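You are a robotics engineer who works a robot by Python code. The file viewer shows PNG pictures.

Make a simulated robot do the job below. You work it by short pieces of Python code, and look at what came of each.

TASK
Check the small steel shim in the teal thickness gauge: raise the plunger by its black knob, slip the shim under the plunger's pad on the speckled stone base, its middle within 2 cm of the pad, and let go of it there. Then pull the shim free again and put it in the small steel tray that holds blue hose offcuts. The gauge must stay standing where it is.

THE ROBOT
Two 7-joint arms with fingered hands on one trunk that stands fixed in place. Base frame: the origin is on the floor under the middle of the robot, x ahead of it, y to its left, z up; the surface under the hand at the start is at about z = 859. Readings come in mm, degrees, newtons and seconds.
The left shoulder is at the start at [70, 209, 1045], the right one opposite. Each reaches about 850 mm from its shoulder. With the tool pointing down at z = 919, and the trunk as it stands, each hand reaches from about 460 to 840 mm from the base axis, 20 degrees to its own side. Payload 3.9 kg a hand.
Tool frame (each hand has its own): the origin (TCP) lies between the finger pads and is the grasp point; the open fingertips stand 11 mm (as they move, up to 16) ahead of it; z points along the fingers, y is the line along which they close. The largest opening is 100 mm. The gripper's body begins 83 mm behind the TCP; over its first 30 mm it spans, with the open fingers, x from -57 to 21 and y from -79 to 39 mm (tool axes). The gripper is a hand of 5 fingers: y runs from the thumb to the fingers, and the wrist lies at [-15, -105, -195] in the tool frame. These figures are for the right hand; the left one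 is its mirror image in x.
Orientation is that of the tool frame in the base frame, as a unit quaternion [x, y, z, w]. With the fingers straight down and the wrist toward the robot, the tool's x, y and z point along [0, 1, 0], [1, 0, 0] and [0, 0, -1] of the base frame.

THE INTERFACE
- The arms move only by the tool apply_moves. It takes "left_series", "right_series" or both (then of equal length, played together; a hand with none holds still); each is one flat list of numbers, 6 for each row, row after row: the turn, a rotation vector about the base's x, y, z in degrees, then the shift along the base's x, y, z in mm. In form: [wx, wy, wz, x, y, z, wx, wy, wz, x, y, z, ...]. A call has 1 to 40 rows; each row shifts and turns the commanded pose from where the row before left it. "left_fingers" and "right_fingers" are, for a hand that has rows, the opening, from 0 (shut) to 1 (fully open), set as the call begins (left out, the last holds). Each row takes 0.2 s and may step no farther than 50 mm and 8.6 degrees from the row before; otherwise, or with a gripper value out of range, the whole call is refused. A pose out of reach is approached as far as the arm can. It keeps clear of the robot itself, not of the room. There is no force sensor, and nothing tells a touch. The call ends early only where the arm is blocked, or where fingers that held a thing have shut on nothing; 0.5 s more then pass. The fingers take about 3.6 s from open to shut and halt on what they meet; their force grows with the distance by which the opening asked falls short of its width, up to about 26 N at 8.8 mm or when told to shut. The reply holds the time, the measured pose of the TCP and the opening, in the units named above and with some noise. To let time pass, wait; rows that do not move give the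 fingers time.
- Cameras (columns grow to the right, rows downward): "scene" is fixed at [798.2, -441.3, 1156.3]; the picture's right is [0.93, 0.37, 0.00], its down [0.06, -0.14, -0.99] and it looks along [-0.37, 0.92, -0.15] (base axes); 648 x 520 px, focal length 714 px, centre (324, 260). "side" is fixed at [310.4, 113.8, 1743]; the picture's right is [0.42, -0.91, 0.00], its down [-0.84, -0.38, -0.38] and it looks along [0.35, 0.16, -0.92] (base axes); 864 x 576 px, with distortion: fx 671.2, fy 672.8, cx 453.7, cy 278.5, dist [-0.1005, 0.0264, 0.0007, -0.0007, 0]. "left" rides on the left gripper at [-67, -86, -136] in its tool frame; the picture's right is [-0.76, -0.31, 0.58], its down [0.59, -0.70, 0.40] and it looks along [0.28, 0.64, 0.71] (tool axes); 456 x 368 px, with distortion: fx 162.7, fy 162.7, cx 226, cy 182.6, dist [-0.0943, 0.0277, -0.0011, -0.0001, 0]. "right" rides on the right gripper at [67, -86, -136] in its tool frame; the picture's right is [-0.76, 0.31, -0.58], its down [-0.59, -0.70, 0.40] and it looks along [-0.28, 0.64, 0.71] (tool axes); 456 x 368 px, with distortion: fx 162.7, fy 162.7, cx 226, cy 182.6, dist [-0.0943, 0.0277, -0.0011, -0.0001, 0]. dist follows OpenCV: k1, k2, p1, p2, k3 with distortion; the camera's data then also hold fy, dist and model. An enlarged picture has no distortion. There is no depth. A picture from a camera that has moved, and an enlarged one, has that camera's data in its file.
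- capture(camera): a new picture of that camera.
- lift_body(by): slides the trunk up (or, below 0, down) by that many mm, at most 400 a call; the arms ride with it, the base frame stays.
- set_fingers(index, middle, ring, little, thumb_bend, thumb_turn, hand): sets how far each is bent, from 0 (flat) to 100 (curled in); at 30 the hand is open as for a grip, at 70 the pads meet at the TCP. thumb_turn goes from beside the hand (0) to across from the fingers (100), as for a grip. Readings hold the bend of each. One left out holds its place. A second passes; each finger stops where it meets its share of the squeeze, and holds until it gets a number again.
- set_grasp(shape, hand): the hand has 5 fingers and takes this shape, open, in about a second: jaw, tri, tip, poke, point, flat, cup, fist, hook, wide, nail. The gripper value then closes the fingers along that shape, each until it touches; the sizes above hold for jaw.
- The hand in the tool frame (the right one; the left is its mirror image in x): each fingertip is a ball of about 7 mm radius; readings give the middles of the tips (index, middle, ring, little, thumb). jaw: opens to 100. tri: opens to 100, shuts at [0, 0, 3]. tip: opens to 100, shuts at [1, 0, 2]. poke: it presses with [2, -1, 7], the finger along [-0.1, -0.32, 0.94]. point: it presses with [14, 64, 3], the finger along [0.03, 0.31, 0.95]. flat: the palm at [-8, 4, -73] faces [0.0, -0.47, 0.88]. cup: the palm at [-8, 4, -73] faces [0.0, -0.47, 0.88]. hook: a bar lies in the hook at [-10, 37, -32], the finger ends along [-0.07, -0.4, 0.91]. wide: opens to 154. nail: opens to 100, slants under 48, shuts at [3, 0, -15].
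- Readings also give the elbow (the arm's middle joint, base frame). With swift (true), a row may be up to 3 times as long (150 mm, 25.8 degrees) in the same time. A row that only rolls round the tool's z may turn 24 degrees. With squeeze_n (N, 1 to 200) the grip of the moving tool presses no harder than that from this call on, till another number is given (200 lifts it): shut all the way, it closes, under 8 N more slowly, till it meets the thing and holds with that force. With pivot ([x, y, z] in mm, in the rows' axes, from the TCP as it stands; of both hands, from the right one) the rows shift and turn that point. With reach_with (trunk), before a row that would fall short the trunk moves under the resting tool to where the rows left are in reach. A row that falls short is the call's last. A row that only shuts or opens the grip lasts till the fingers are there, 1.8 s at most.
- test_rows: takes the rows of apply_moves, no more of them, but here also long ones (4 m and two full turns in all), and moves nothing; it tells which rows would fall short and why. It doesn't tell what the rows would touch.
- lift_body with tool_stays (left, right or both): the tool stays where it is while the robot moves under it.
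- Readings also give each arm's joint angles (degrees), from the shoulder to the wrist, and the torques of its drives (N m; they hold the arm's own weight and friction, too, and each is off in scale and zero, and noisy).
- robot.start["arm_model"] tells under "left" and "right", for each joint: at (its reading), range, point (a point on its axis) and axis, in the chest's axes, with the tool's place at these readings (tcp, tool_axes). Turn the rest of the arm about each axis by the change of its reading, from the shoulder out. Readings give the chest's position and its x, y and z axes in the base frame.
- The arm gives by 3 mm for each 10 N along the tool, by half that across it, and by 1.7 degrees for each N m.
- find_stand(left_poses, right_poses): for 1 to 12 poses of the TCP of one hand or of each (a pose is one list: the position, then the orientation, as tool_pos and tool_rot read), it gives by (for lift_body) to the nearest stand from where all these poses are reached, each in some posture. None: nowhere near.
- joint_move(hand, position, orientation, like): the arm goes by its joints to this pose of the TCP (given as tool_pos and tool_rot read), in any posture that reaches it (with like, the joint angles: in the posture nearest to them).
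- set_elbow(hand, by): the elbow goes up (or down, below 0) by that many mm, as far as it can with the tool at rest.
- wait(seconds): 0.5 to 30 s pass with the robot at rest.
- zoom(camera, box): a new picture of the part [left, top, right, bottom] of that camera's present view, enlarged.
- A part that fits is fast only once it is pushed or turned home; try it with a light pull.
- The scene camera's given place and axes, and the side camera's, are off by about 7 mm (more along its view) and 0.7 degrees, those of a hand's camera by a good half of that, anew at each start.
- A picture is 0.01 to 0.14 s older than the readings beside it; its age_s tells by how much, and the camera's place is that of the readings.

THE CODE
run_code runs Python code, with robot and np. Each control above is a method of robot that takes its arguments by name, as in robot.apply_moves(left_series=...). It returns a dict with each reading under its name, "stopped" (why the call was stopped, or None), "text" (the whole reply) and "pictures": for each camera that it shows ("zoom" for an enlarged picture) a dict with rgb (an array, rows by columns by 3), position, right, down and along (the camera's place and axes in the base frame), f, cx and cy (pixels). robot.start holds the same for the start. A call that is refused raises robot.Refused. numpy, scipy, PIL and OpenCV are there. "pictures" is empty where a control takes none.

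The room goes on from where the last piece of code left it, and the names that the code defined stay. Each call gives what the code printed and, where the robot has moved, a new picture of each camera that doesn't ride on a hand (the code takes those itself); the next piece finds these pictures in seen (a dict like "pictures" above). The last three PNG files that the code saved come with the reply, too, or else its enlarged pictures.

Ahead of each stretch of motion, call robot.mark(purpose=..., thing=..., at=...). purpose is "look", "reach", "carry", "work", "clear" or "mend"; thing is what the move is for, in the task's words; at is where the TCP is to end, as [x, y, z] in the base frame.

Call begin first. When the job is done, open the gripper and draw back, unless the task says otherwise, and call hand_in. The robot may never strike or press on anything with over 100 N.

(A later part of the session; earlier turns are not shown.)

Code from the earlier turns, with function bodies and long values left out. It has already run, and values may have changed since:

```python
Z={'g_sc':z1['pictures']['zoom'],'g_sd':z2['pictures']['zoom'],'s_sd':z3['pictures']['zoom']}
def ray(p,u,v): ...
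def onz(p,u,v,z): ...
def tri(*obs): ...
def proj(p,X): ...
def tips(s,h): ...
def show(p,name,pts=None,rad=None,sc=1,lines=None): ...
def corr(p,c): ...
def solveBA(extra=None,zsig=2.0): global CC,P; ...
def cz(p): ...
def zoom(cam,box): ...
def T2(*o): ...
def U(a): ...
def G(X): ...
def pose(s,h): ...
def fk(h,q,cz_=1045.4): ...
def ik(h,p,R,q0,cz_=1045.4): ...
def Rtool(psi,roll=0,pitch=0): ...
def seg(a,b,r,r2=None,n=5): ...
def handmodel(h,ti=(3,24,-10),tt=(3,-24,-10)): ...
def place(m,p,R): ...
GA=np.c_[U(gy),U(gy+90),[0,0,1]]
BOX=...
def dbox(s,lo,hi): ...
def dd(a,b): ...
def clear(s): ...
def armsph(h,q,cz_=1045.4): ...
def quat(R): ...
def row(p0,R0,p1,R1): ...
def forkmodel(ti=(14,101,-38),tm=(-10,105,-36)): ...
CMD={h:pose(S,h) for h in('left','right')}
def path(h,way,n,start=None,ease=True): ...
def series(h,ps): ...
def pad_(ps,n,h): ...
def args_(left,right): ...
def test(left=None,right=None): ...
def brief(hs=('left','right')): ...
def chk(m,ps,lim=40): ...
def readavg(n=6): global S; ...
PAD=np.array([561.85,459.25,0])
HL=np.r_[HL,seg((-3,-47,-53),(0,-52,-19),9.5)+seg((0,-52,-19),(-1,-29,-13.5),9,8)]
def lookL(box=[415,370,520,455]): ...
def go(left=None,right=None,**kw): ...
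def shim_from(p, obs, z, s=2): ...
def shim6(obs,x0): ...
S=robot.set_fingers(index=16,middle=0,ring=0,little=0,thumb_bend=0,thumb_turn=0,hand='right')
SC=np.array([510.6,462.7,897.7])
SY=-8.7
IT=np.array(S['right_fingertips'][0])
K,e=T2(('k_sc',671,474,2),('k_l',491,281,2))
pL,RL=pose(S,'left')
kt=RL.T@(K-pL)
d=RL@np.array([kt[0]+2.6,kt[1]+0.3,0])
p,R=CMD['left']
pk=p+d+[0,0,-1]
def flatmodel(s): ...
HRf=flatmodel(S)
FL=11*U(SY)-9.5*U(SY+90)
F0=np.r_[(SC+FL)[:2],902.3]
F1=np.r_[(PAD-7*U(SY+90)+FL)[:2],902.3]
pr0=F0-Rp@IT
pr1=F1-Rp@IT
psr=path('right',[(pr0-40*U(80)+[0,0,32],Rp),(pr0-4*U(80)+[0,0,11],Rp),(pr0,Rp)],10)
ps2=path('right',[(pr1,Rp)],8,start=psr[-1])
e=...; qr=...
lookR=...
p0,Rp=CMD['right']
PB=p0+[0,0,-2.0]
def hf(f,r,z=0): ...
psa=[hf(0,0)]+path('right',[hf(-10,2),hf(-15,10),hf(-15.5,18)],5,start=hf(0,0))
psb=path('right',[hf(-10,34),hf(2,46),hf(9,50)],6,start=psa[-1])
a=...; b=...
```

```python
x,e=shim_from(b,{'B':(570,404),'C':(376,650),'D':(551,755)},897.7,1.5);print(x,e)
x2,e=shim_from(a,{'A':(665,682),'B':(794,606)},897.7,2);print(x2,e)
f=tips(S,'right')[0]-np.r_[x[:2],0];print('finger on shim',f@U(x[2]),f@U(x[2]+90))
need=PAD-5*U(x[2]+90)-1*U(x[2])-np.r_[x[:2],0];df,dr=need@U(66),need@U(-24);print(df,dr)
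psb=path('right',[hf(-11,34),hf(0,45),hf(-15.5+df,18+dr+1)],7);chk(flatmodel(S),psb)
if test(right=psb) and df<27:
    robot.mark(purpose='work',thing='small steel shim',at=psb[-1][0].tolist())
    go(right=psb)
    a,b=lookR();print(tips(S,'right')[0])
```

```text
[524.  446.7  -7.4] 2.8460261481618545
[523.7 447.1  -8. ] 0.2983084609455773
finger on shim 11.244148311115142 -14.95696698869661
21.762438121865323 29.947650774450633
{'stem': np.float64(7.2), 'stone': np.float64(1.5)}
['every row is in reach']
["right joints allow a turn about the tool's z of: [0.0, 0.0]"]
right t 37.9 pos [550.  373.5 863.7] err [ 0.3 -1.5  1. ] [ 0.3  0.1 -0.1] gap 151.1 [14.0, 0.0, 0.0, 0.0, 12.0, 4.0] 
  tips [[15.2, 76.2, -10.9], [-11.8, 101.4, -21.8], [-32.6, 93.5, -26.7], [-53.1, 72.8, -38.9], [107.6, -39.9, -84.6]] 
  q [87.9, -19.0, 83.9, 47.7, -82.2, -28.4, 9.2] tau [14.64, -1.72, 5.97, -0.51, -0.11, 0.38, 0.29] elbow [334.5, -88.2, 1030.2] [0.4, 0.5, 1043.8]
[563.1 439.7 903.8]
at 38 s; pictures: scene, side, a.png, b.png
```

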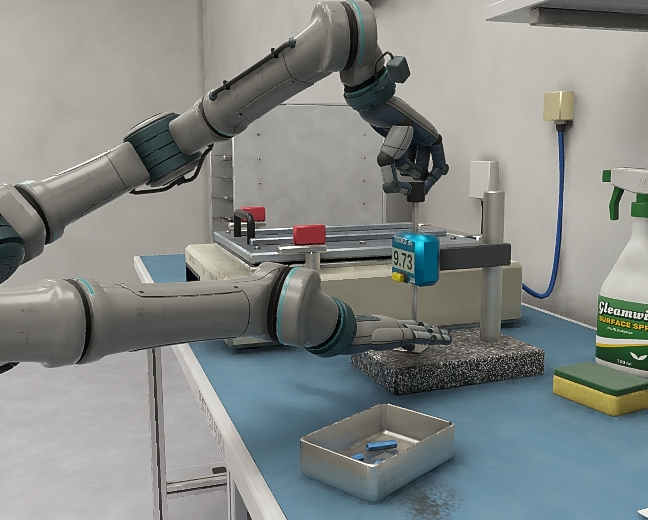

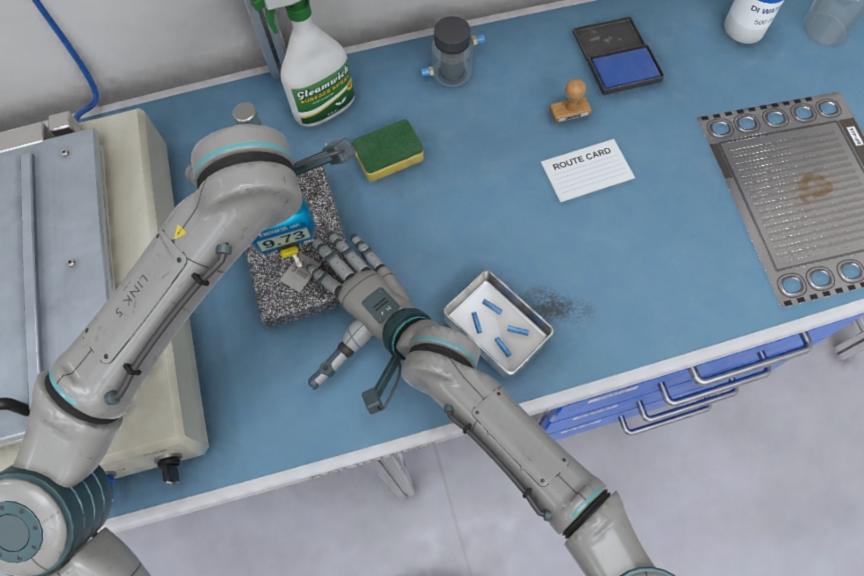

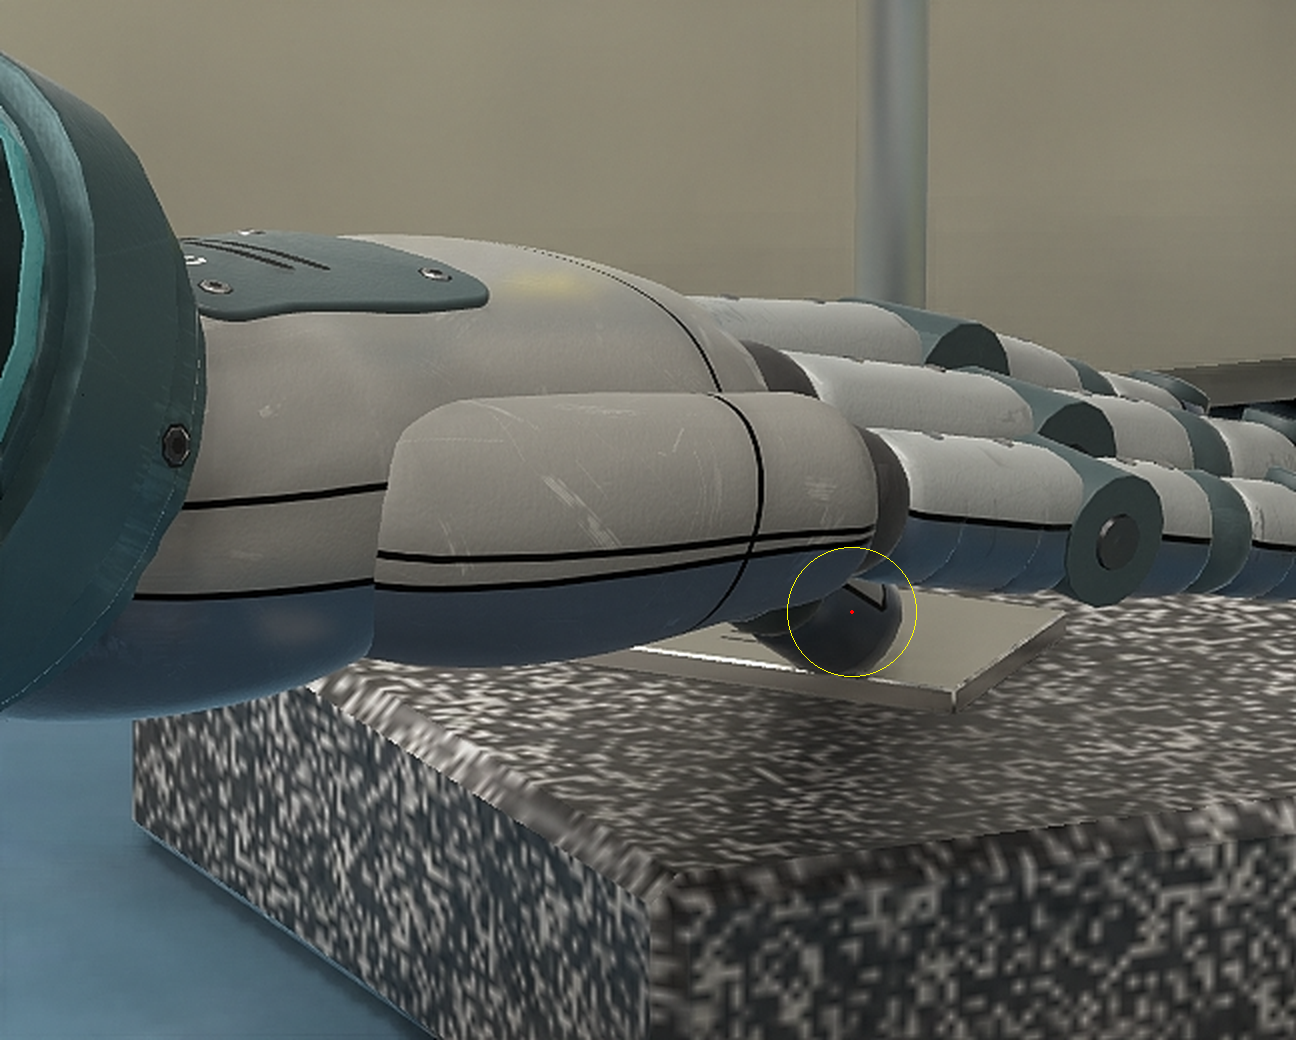

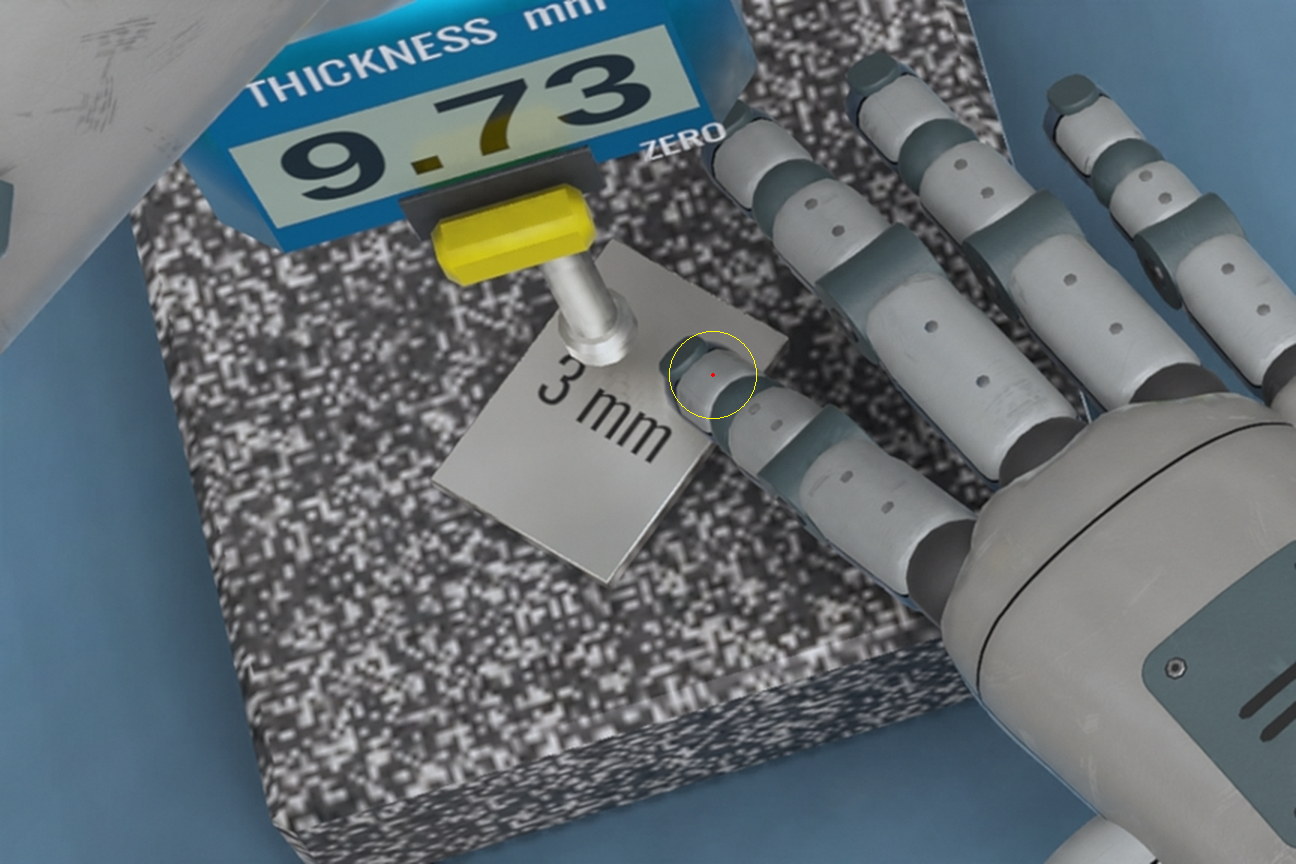

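```python
x,e=shim_from(b,{'B':(613,239),'C':(432,483),'D':(608,581),'A':(789,339)},897.7,1.5);print(x,e)
x2,e=shim_from(a,{'A':(955,690),'B':(1066,613)},897.7,2);print(x2,e)
d=PAD-np.r_[x[:2],0];print('pad on shim',d@U(x[2]),d@U(x[2]+90),np.linalg.norm(d))
assert np.linalg.norm(d)<13
pr,Rp=CMD['right'];PRIN=pr.copy();pl,Rk=CMD['left'];KUP=pl.copy();KDN=pl-[0,0,7.2]
robot.mark(purpose='clear',thing='small steel shim',at=(pr+[0,0,18]-4*U(-24)).tolist())
go(left=path('left',[(KDN,Rk)],4),right=path('right',[(pr+[0,0,18]-4*U(-24),Rp)],4))
robot.mark(purpose='clear',thing="plunger's black knob",at=KDN.tolist())
go(left=[(KDN,Rk)],left_fingers=0.36)
S=robot.wait(seconds=1.5);brief()
a,b=lookR()
c=zoom('left',[170,180,255,255]);show(cz(c),'c.png',sc=2)
```

```text
[552.8 453.9  -5.8] 3.445383877971267
[553.  454.3  -6.1] 0.7397211445405674
pad on shim 8.411887096881252 6.2446433633886915 10.476421873263396
["left joints allow a turn about the tool's z of: [120.0, -70.0]", "right joints allow a turn about the tool's z of: [0.0, 0.0]"]
left t 39.2 pos [ 558.3  461.  1087.4] err [0.8 0.6 2.1] [-0.2  0.1 -0.1] gap 17.8 [73.0, 100.0, 100.0, 100.0, 47.0, 100.0] 
  tips [[-2.4, 15.9, -14.4], [8.5, -15.9, -49.5], [22.7, -18.4, -54.1], [32.2, -17.4, -62.7], [-3.5, -16.2, -14.9]] 
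  q [137.9, 61.5, 64.3, 81.4, -64.6, -123.2, 111.3] tau [14.78, -8.49, 7.39, -1.32, -0.69, -0.36, 0.02] elbow [185.8, 448.4, 1160.0] [0.1, 0.5, 1043.8]
right t 39.2 pos [545.9 376.2 880.2] err [-0.1 -0.4 -0.5] [-0.2  0.2  0. ] gap 154.6 [16.0, 0.0, 0.0, 0.0, 12.0, 4.0] 
  tips [[7.8, 73.9, -9.8], [-11.8, 101.4, -21.8], [-32.6, 93.5, -26.7], [-53.1, 72.8, -38.9], [107.6, -39.9, -84.6]] 
  q [90.4, -19.2, 84.0, 48.5, -81.2, -30.0, 11.2] tau [15.2, -0.45, 6.69, -1.11, -0.07, 0.61, 0.27] elbow [330.2, -86.6, 1044.1] [0.1, 0.5, 1043.8]
["left joints allow a turn about the tool's z of: [120.0, -70.0]"]
left t 40.5 pos [ 558.1  461.  1087.7] err [0.6 0.6 2.4] [-0.1 -0.1 -0.1] gap 36.1 [66.0, 92.0, 94.0, 97.0, 45.0, 100.0] 
  tips [[-1.8, 25.9, -13.6], [9.4, -12.4, -32.7], [24.5, -16.8, -40.6], [33.2, -15.3, -50.0], [-1.2, -26.1, -14.8]] 
  q [138.0, 61.6, 64.3, 81.5, -64.7, -123.2, 111.3] tau [14.16, -8.43, 7.13, -1.62, -0.64, -0.26, -0.04] elbow [185.8, 448.4, 1160.0] [0.0, 0.5, 1043.8]
left t 42.0 pos [ 558.2  461.  1087.7] err [0.7 0.6 2.4] [-0.1 -0.1 -0.1] gap 36.1 [66.0, 91.0, 93.0, 96.0, 45.0, 100.0] 
  tips [[-1.8, 25.9, -13.6], [9.4, -12.4, -32.7], [24.1, -16.5, -41.1], [32.9, -16.3, -48.2], [-1.2, -26.1, -14.8]] 
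  q [138.0, 61.6, 64.3, 81.5, -64.7, -123.2, 111.3] tau [14.38, -8.59, 7.18, -1.51, -0.6, -0.25, -0.05] elbow [185.8, 448.4, 1160.0] [0.0, 0.5, 1043.8]
right t 42.0 pos [545.8 376.2 880. ] err [-0.2 -0.4 -0.7] [-0.2  0.2  0. ] gap 154.6 [16.0, 0.0, 0.0, 0.0, 12.0, 4.0] 
  tips [[7.8, 73.9, -9.8], [-11.8, 101.4, -21.8], [-32.6, 93.5, -26.7], [-53.1, 72.8, -38.9], [107.6, -39.9, -84.6]] 
  q [90.3, -19.2, 84.0, 48.5, -81.2, -30.0, 11.1] tau [15.46, -0.85, 6.5, -0.89, -0.14, 0.69, 0.34] elbow [330.2, -86.6, 1044.1] [0.0, 0.5, 1043.8]
at 42 s; pictures: scene, side, a.png, b.png, c.png
```

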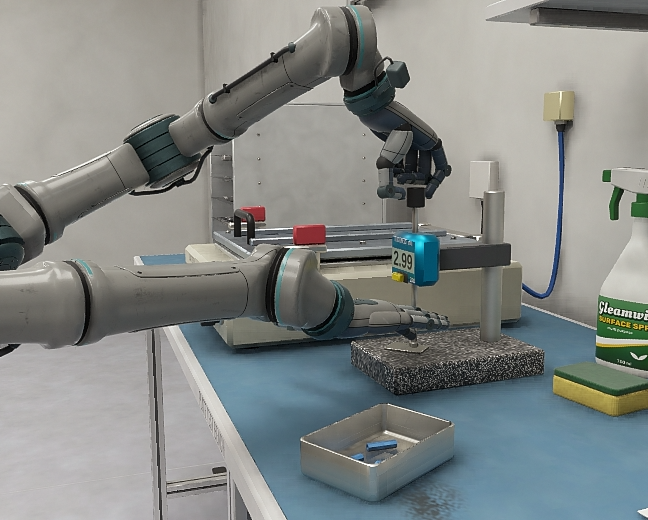

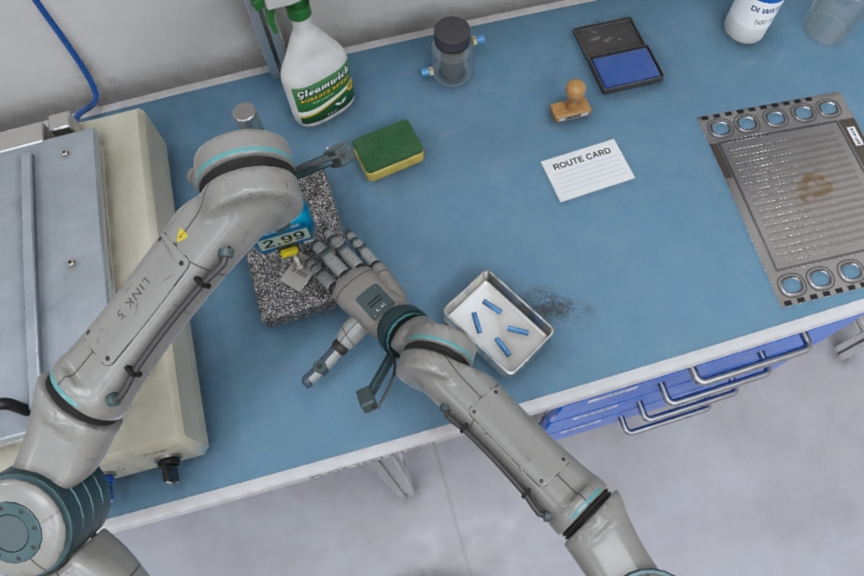

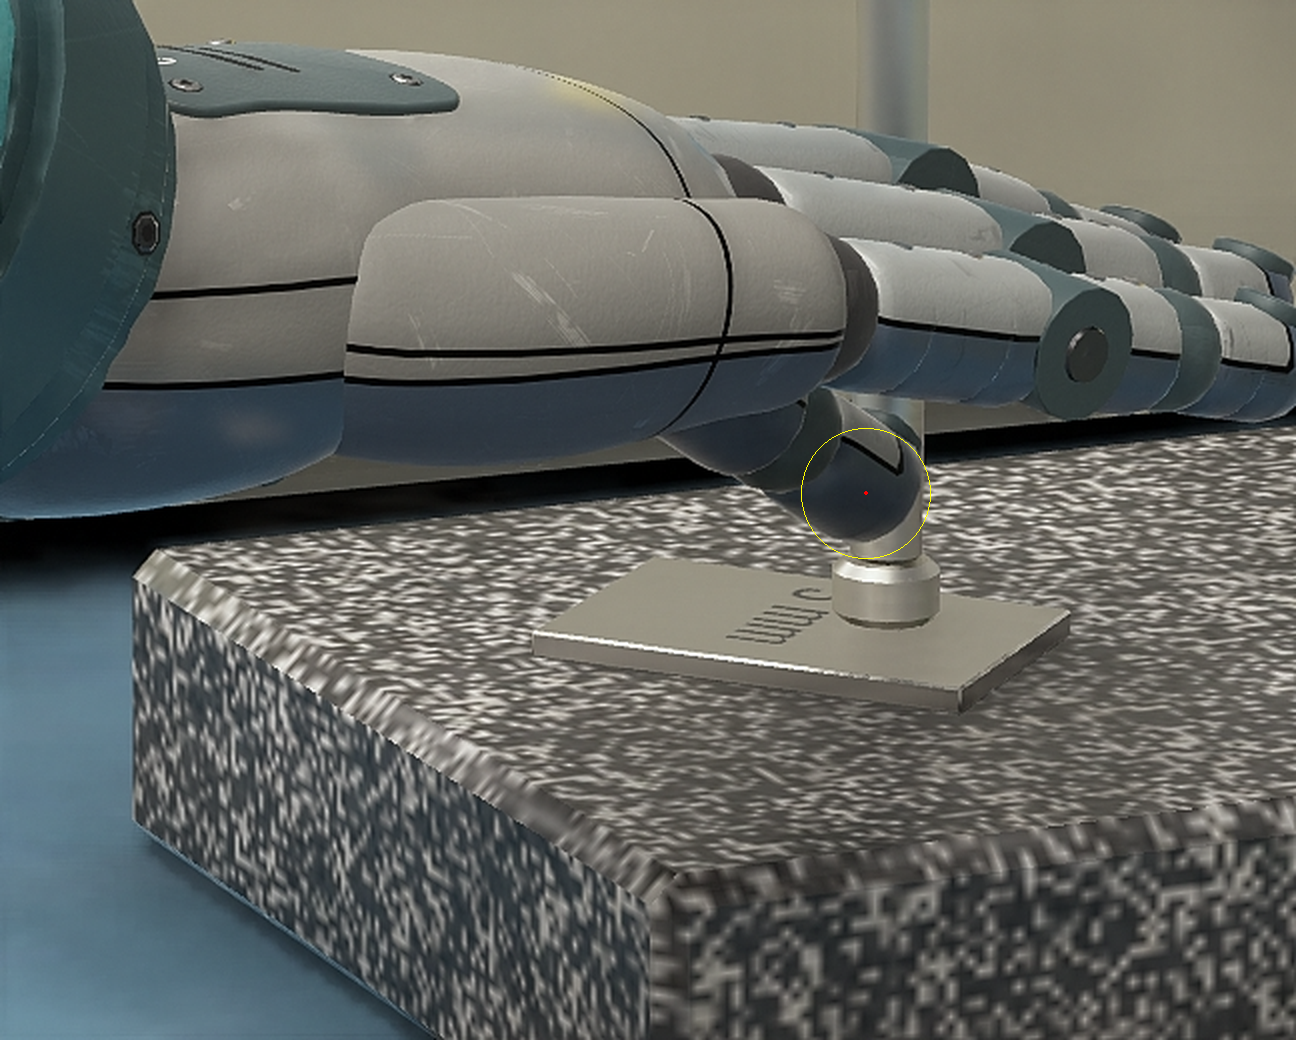

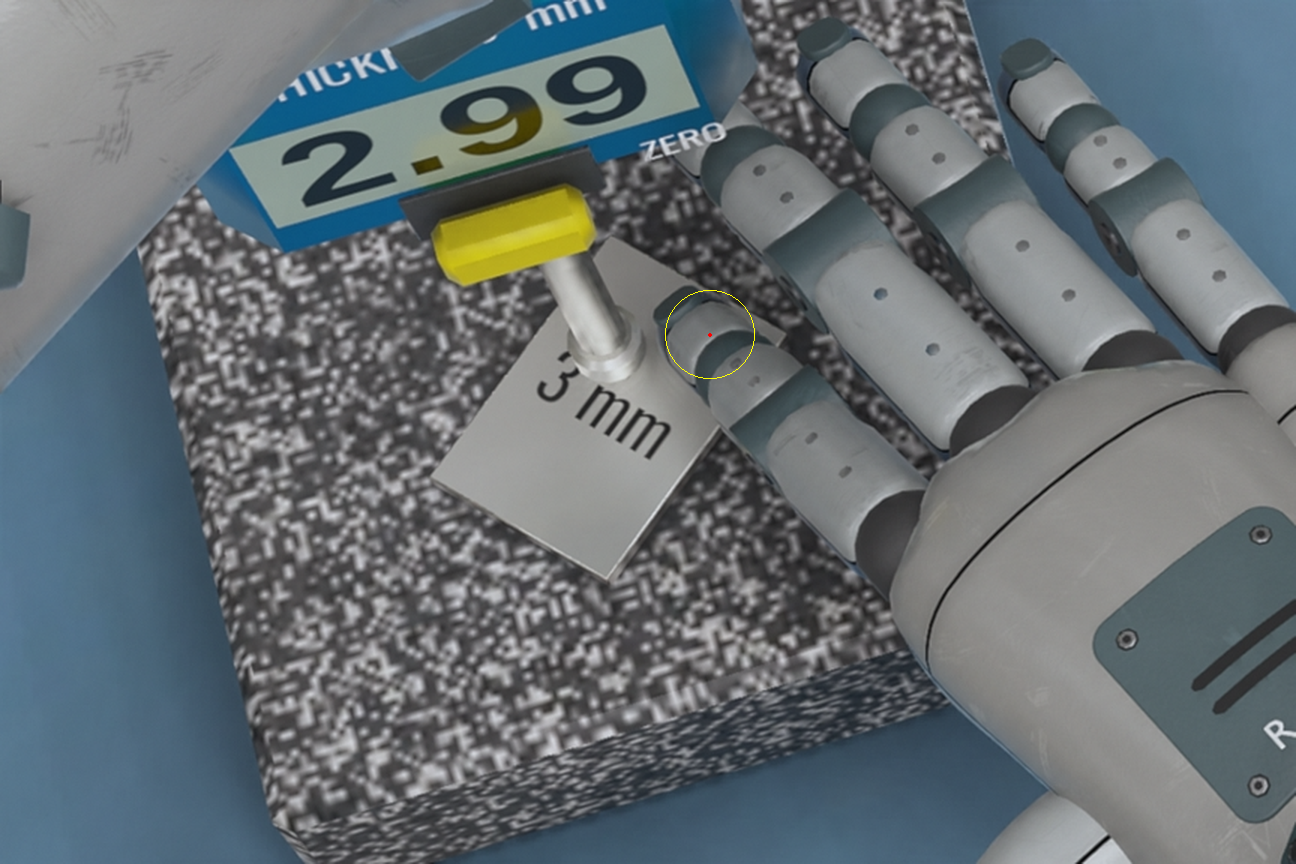

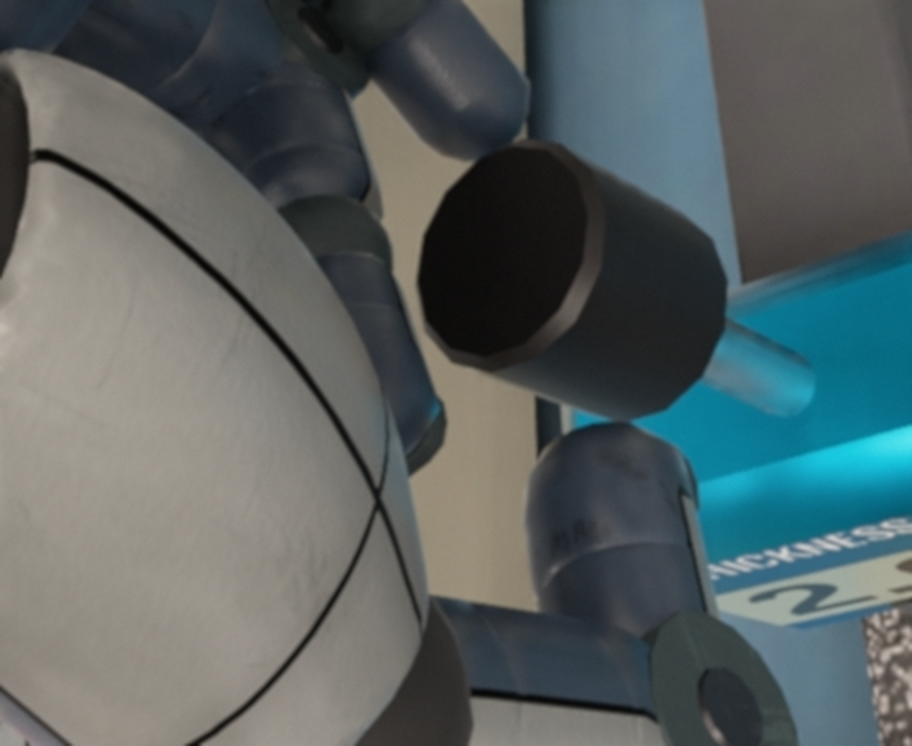

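```python
x,e=shim_from(a,{'A':(960,689),'B':(1069,612),'C':(656,557),'D':(533,632)},897.7,2);print(x,e,np.linalg.norm(PAD[:2]-x[:2]))
IT=np.array([8.3,74,-9.8])
F=np.r_[x[:2],0]+15.5*U(x[2])-11.5*U(x[2]+90)
PB=F-Rp@IT;PB[2]=PRIN[2];print(PB,CMD['right'][0])
for th in (0,3,6):
    out=[]
    for ca,cb in [(-40,50),(-42,47),(-42,52),(-42,42)]:
        R=Rtool(85,-th);s=place(HL,PAD+GA@[ca,cb,894.7]-R@np.array([-3,0,-7.]),R);out.append(round(dbox(s,*BOX['head']),1))
    print(th,out)
HRf=flatmodel(S)
psd=path('right',[hf(0,0)],4)
psa=path('right',[hf(-12,-6),hf(-23,-19),hf(-27,-32),hf(-26,-44)],9,start=hf(0,0));chk(HRf,psd+psa)
if test(right=psd+psa):
    robot.mark(purpose='reach',thing="plunger's black knob",at=KDN.tolist())
    go(left=[(KDN-[0,0,1],Rk)]*5,left_fingers=0.0,squeeze_n=10)
    assert 15<S['left_finger_gap']<28
    robot.mark(purpose='work',thing="plunger's black knob",at=(KUP+[0,0,1]).tolist())
    go(left=path('left',[(KUP+[0,0,1],Rk)],4),right=psd)
    a,b=lookR()
```

```text
[553.4 454.9  -6.3] 2.5853415460901488 9.461451457743305
[549.  379.7 862.7] [546.  376.6 880.7]
0 [np.float64(6.6), np.float64(5.8), np.float64(9.1), np.float64(3.4)]
3 [np.float64(10.5), np.float64(9.7), np.float64(13.1), np.float64(6.9)]
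6 [np.float64(14.6), np.float64(13.8), np.float64(17.3), np.float64(10.8)]
{'head': np.float64(29.1), 'btn': np.float64(39.1), 'stem': np.float64(6.7), 'stone': np.float64(-1.6)}
['every row is in reach']
["left joints allow a turn about the tool's z of: [120.0, -70.0]"]
left t 44.5 pos [ 559.5  460.6 1084.7] err [2.  0.2 0.4] [-0.3 -0.1 -0.1] gap 18.7 [73.0, 100.0, 100.0, 100.0, 48.0, 100.0] 
  tips [[-3.5, 16.8, -13.3], [8.4, -16.0, -47.2], [22.6, -18.9, -52.2], [32.1, -17.8, -61.8], [-2.7, -17.4, -15.4]] 
  q [137.9, 61.6, 64.2, 81.5, -64.7, -123.1, 111.4] tau [14.36, -9.1, 7.65, -1.45, -0.52, -0.14, -0.06] elbow [186.7, 449.0, 1152.2] [0.1, 0.7, 1043.8]
["left joints allow a turn about the tool's z of: [120.0, -60.0]", "right joints allow a turn about the tool's z of: [0.0, 0.0]"]
left t 45.8 pos [ 559.1  461.6 1092.7] err [ 1.6  1.2 -0.8] [-0.3 -0.1 -0.1] gap 18.5 [73.0, 100.0, 100.0, 100.0, 48.0, 100.0] 
  tips [[-3.5, 16.8, -13.3], [8.0, -15.9, -48.2], [23.5, -19.8, -53.6], [31.3, -17.3, -63.5], [-2.7, -17.4, -15.4]] 
  q [138.4, 60.7, 64.3, 80.2, -64.0, -123.7, 110.9] tau [14.57, -8.74, 7.3, -1.56, -0.61, -0.21, -0.03] elbow [189.2, 447.4, 1159.5] [-0.1, 0.5, 1043.1]
right t 45.8 pos [547.  380.9 863.2] err [-2.   1.2  0.5] [ 0.   0.1 -0.1] gap 155.2 [14.0, 0.0, 0.0, 0.0, 12.0, 4.0] 
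  tips [[9.0, 76.5, -10.9], [-11.8, 101.4, -21.8], [-32.6, 93.5, -26.7], [-53.1, 72.8, -38.9], [107.6, -39.9, -84.6]] 
  q [87.0, -20.7, 85.3, 45.7, -83.1, -29.4, 8.6] tau [14.53, -1.46, 5.27, 0.06, -0.21, 0.46, 0.31] elbow [329.2, -77.8, 1027.5] [-0.1, 0.5, 1043.1]
at 46 s; pictures: scene, side, a.png, b.png
```

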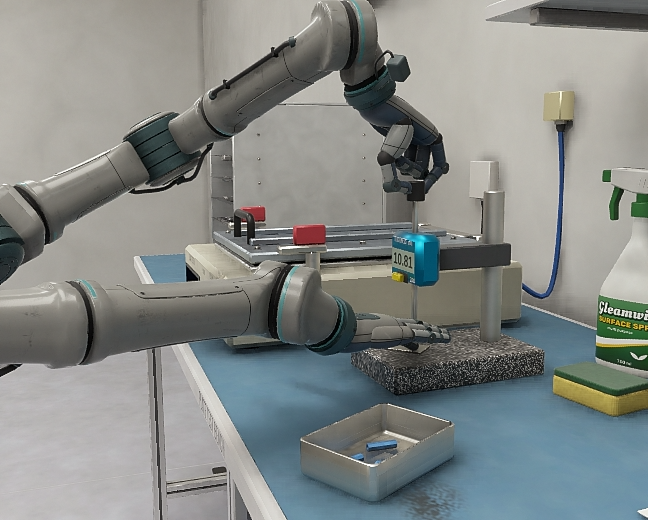

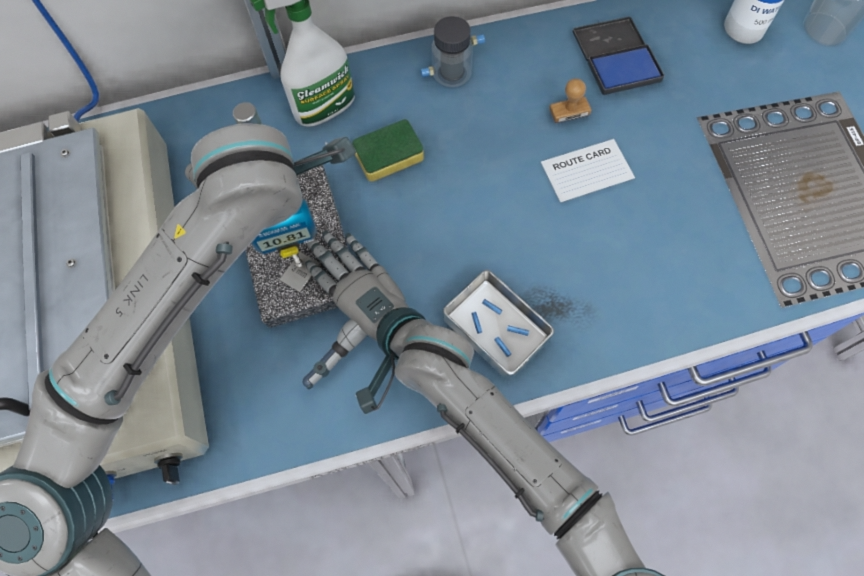

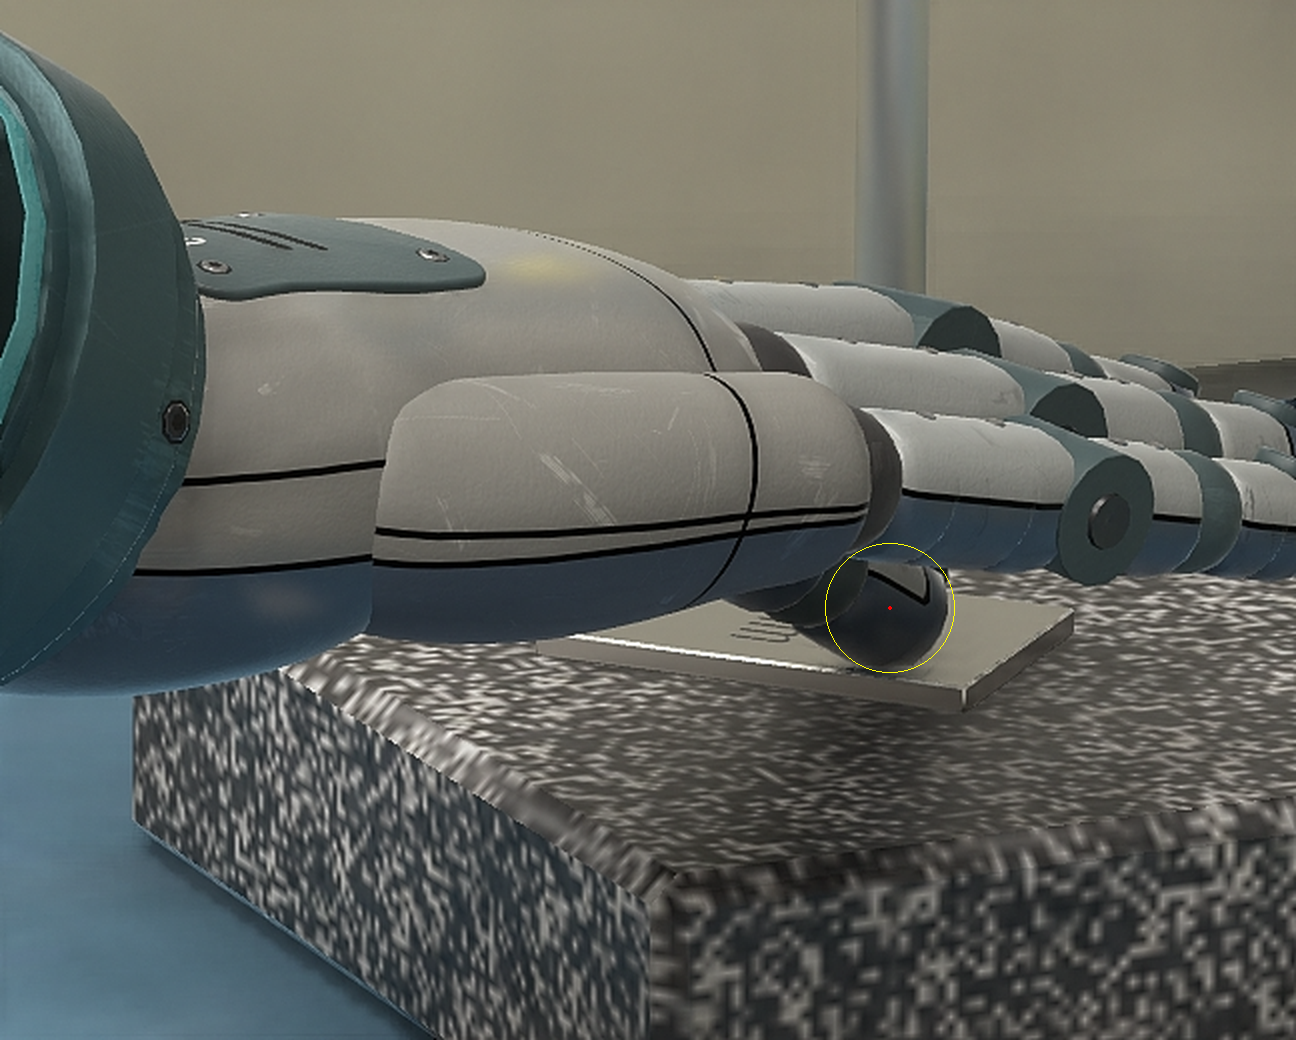

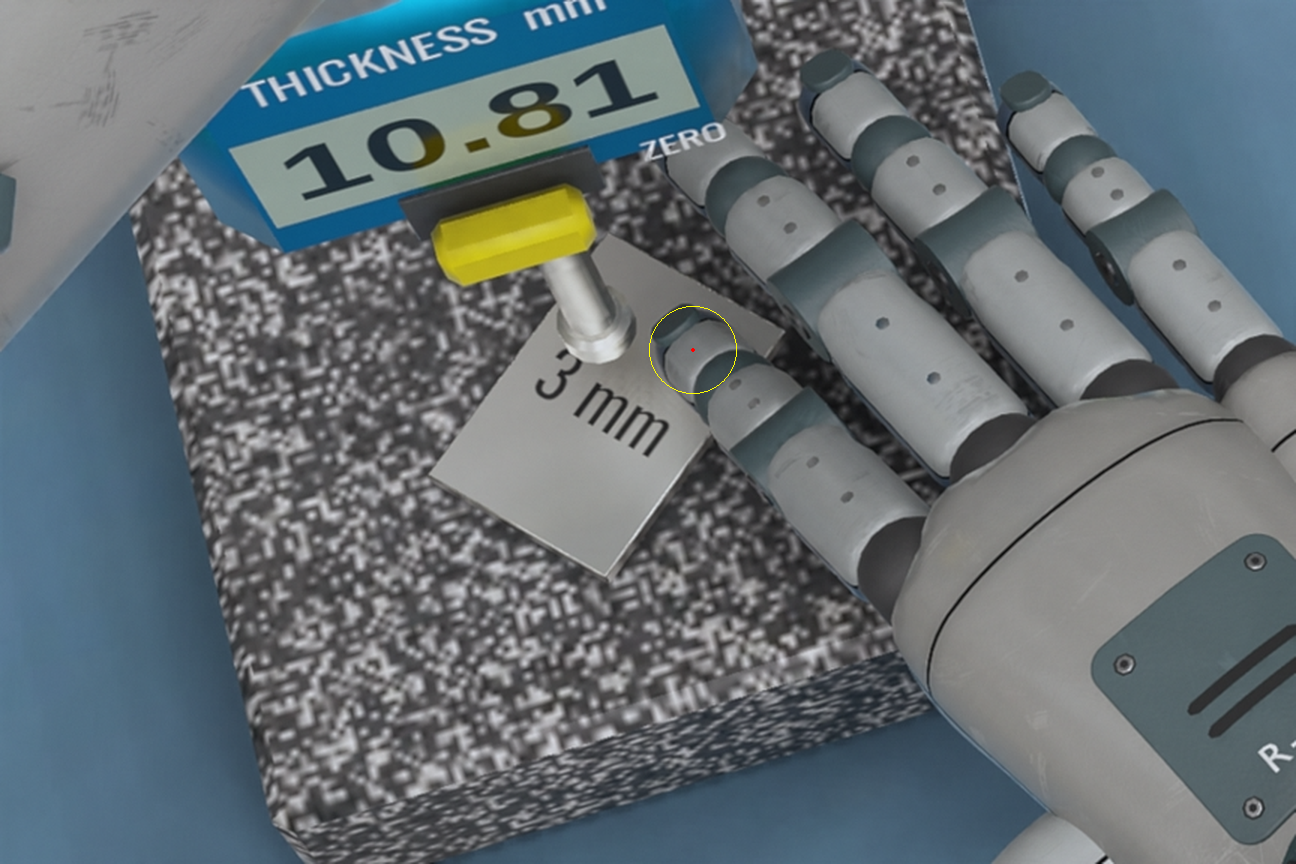

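```python
robot.mark(purpose='work',thing='small steel shim',at=hf(-12,-64)[0].tolist())
go(right=psa)
a,b=lookR();print(tips(S,'right'))
```

```text
["right joints allow a turn about the tool's z of: [0.0, 0.0]"]
right t 48.1 pos [498.1 373.7 866.1] err [-0.2 -0.1  3.4] [ 0.1 -0.1 -0.2] gap 154.6 [16.0, 0.0, 0.0, 0.0, 12.0, 4.0] 
  tips [[7.6, 74.3, -9.6], [-11.8, 101.4, -21.8], [-32.6, 93.5, -26.7], [-53.1, 72.8, -38.9], [107.6, -39.9, -84.6]] 
  q [95.2, -14.7, 76.4, 64.6, -101.2, -25.0, 39.3] tau [13.1, -0.29, 6.01, -0.52, -0.24, 0.07, 0.24] elbow [340.2, -107.1, 1062.7] [0.0, 0.4, 1043.1]
[[517.6 435.7 904.1]
 [543.5 446.1 926. ]
 [558.7 429.2 927.4]
 [567.7 399.1 930.5]
 [371.3 353.9 928.2]]
at 48 s; pictures: scene, side, a.png, b.png
```

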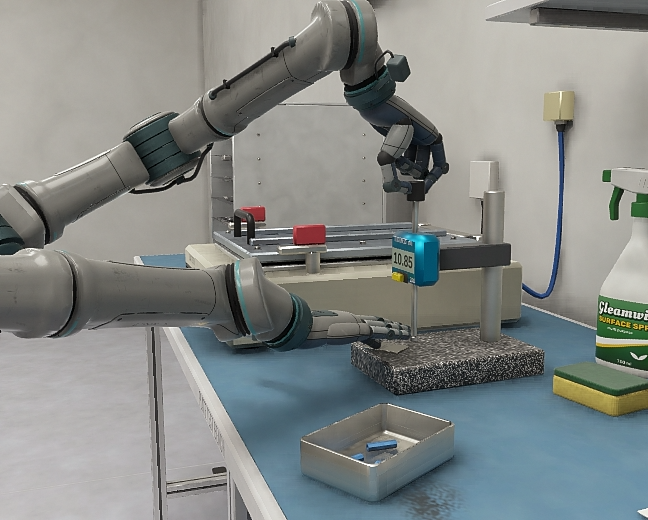

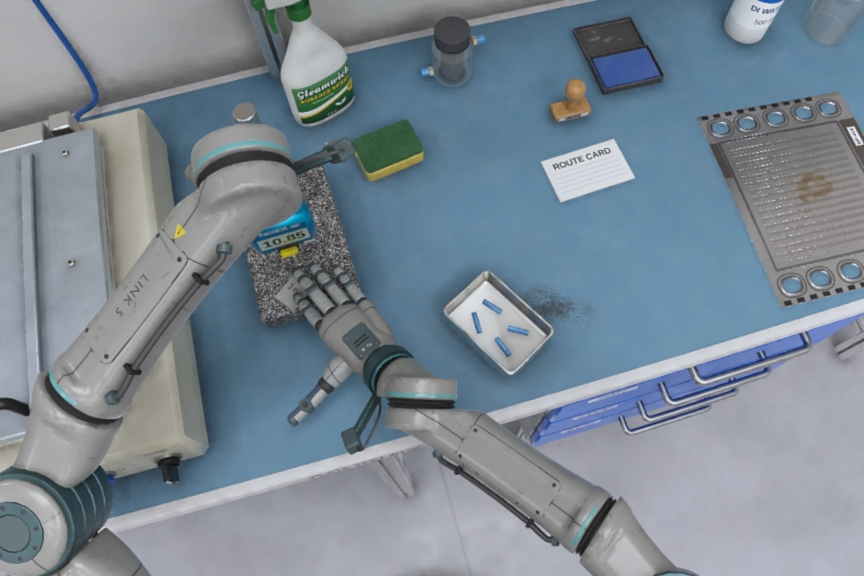

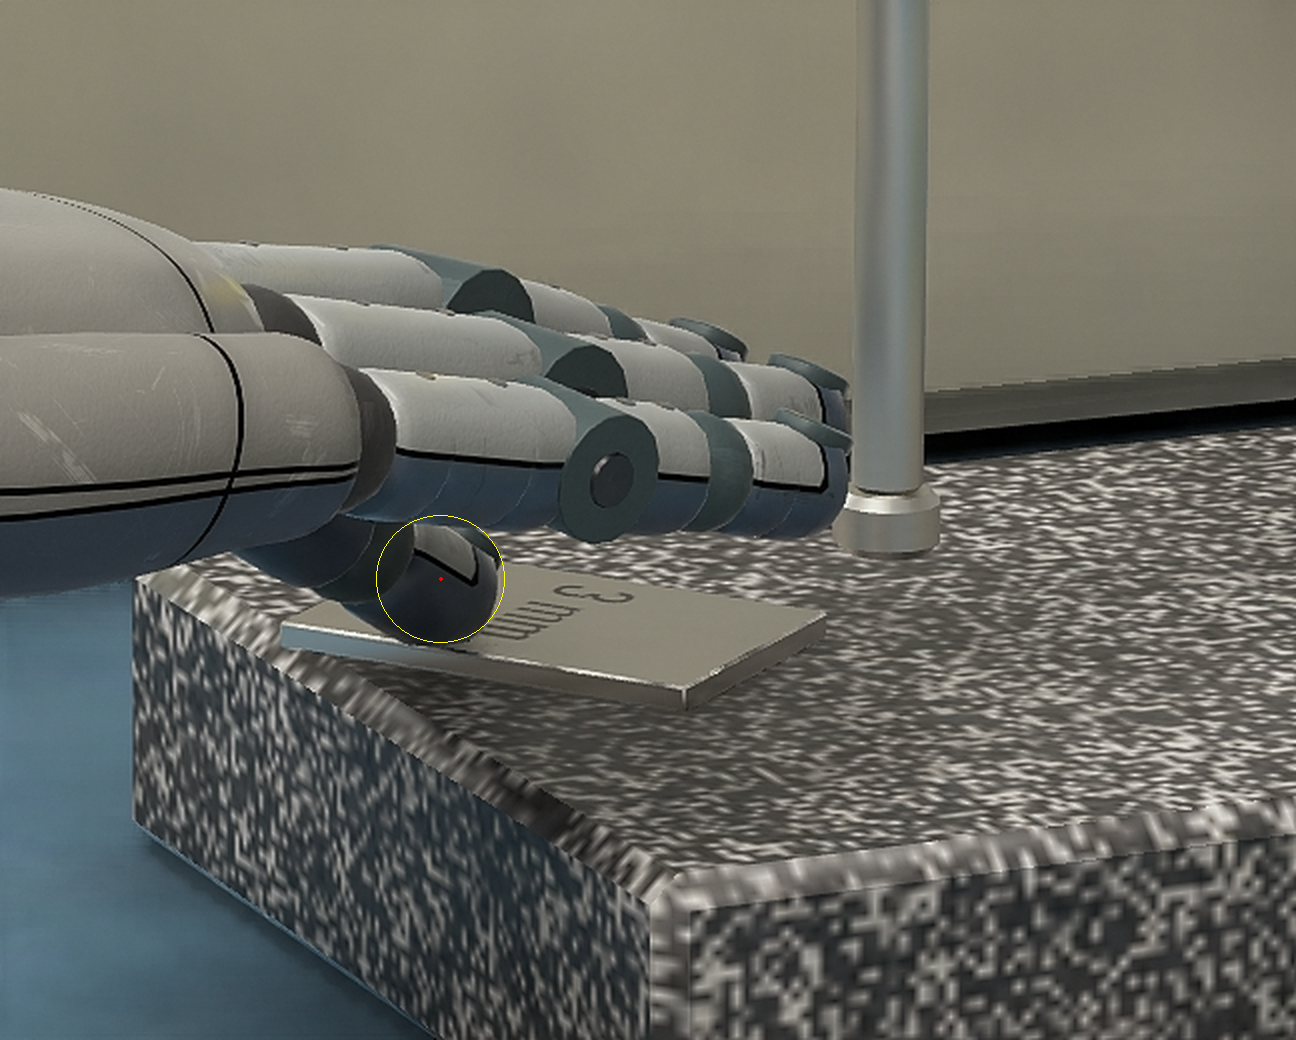

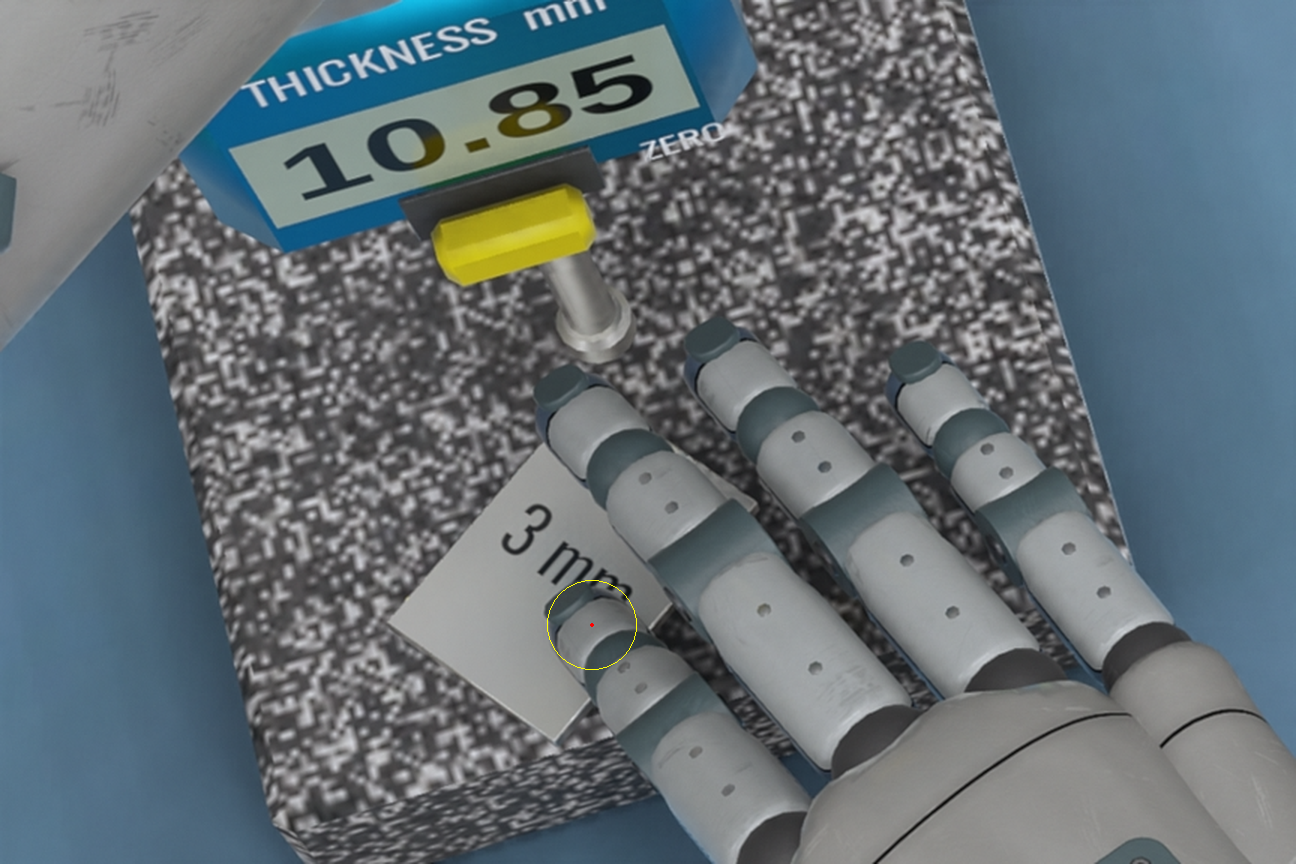

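```python
x,e=shim_from(a,{'A':(684,687),'B':(826,613),'D':(281,623)},897.7,2);print(x,e)
print(shim_from(b,{'C':(386,622),'D':(555,739),'A':(756,503)},897.7,1.5))
tgt=PAD+GA@[-41,50,0];need=tgt-np.r_[x[:2],0];df,dr=need@U(66),need@U(-24);print(df,dr)
s0=hf(-26,-44,-4.5)
psb=[hf(-26,-44,-3),s0]+path('right',[hf(-26+0.3*df,-44+0.5*dr,-4.5),hf(-26+df,-44+dr-2,-4.5)],7,start=s0);chk(HRf,psb)
if test(right=psb):
    robot.mark(purpose='work',thing='small steel shim',at=psb[-1][0].tolist())
    go(right=psb)
    a,b=lookR();print(tips(S,'right'))
```

```text
[527.2 446.8 -10.6] 1.0959834139167697
(array([527.3, 446.3, -10.6]), np.float64(2.1400125699124715))
7.751828981315052 -35.61375118135765
{'stem': np.float64(11.1), 'stone': np.float64(-6.1)}
['every row is in reach']
["right joints allow a turn about the tool's z of: [30.0, 0.0]"]
right t 50.3 pos [465.7 395.3 859.7] err [-1.3 -0.9  1.5] [ 0.1 -0.2 -0.2] gap 163.4 [12.0, 0.0, 0.0, 0.0, 12.0, 4.0] 
  tips [[-5.2, 79.2, -14.7], [-11.8, 101.4, -21.8], [-32.6, 93.5, -26.7], [-53.1, 72.8, -38.9], [107.6, -39.9, -84.6]] 
  q [94.0, -17.8, 77.3, 65.9, -110.4, -28.0, 49.8] tau [13.65, -0.83, 7.15, -1.56, -0.22, 0.23, 0.24] elbow [334.0, -94.8, 1058.0] [0.2, -0.5, 1044.6]
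[[497.8 454.4 904.4]
 [511.  467.8 919.6]
 [526.2 450.8 921.1]
 [535.2 420.7 924.2]
 [338.8 375.6 921.6]]
at 50 s; pictures: scene, side, a.png, b.png
```

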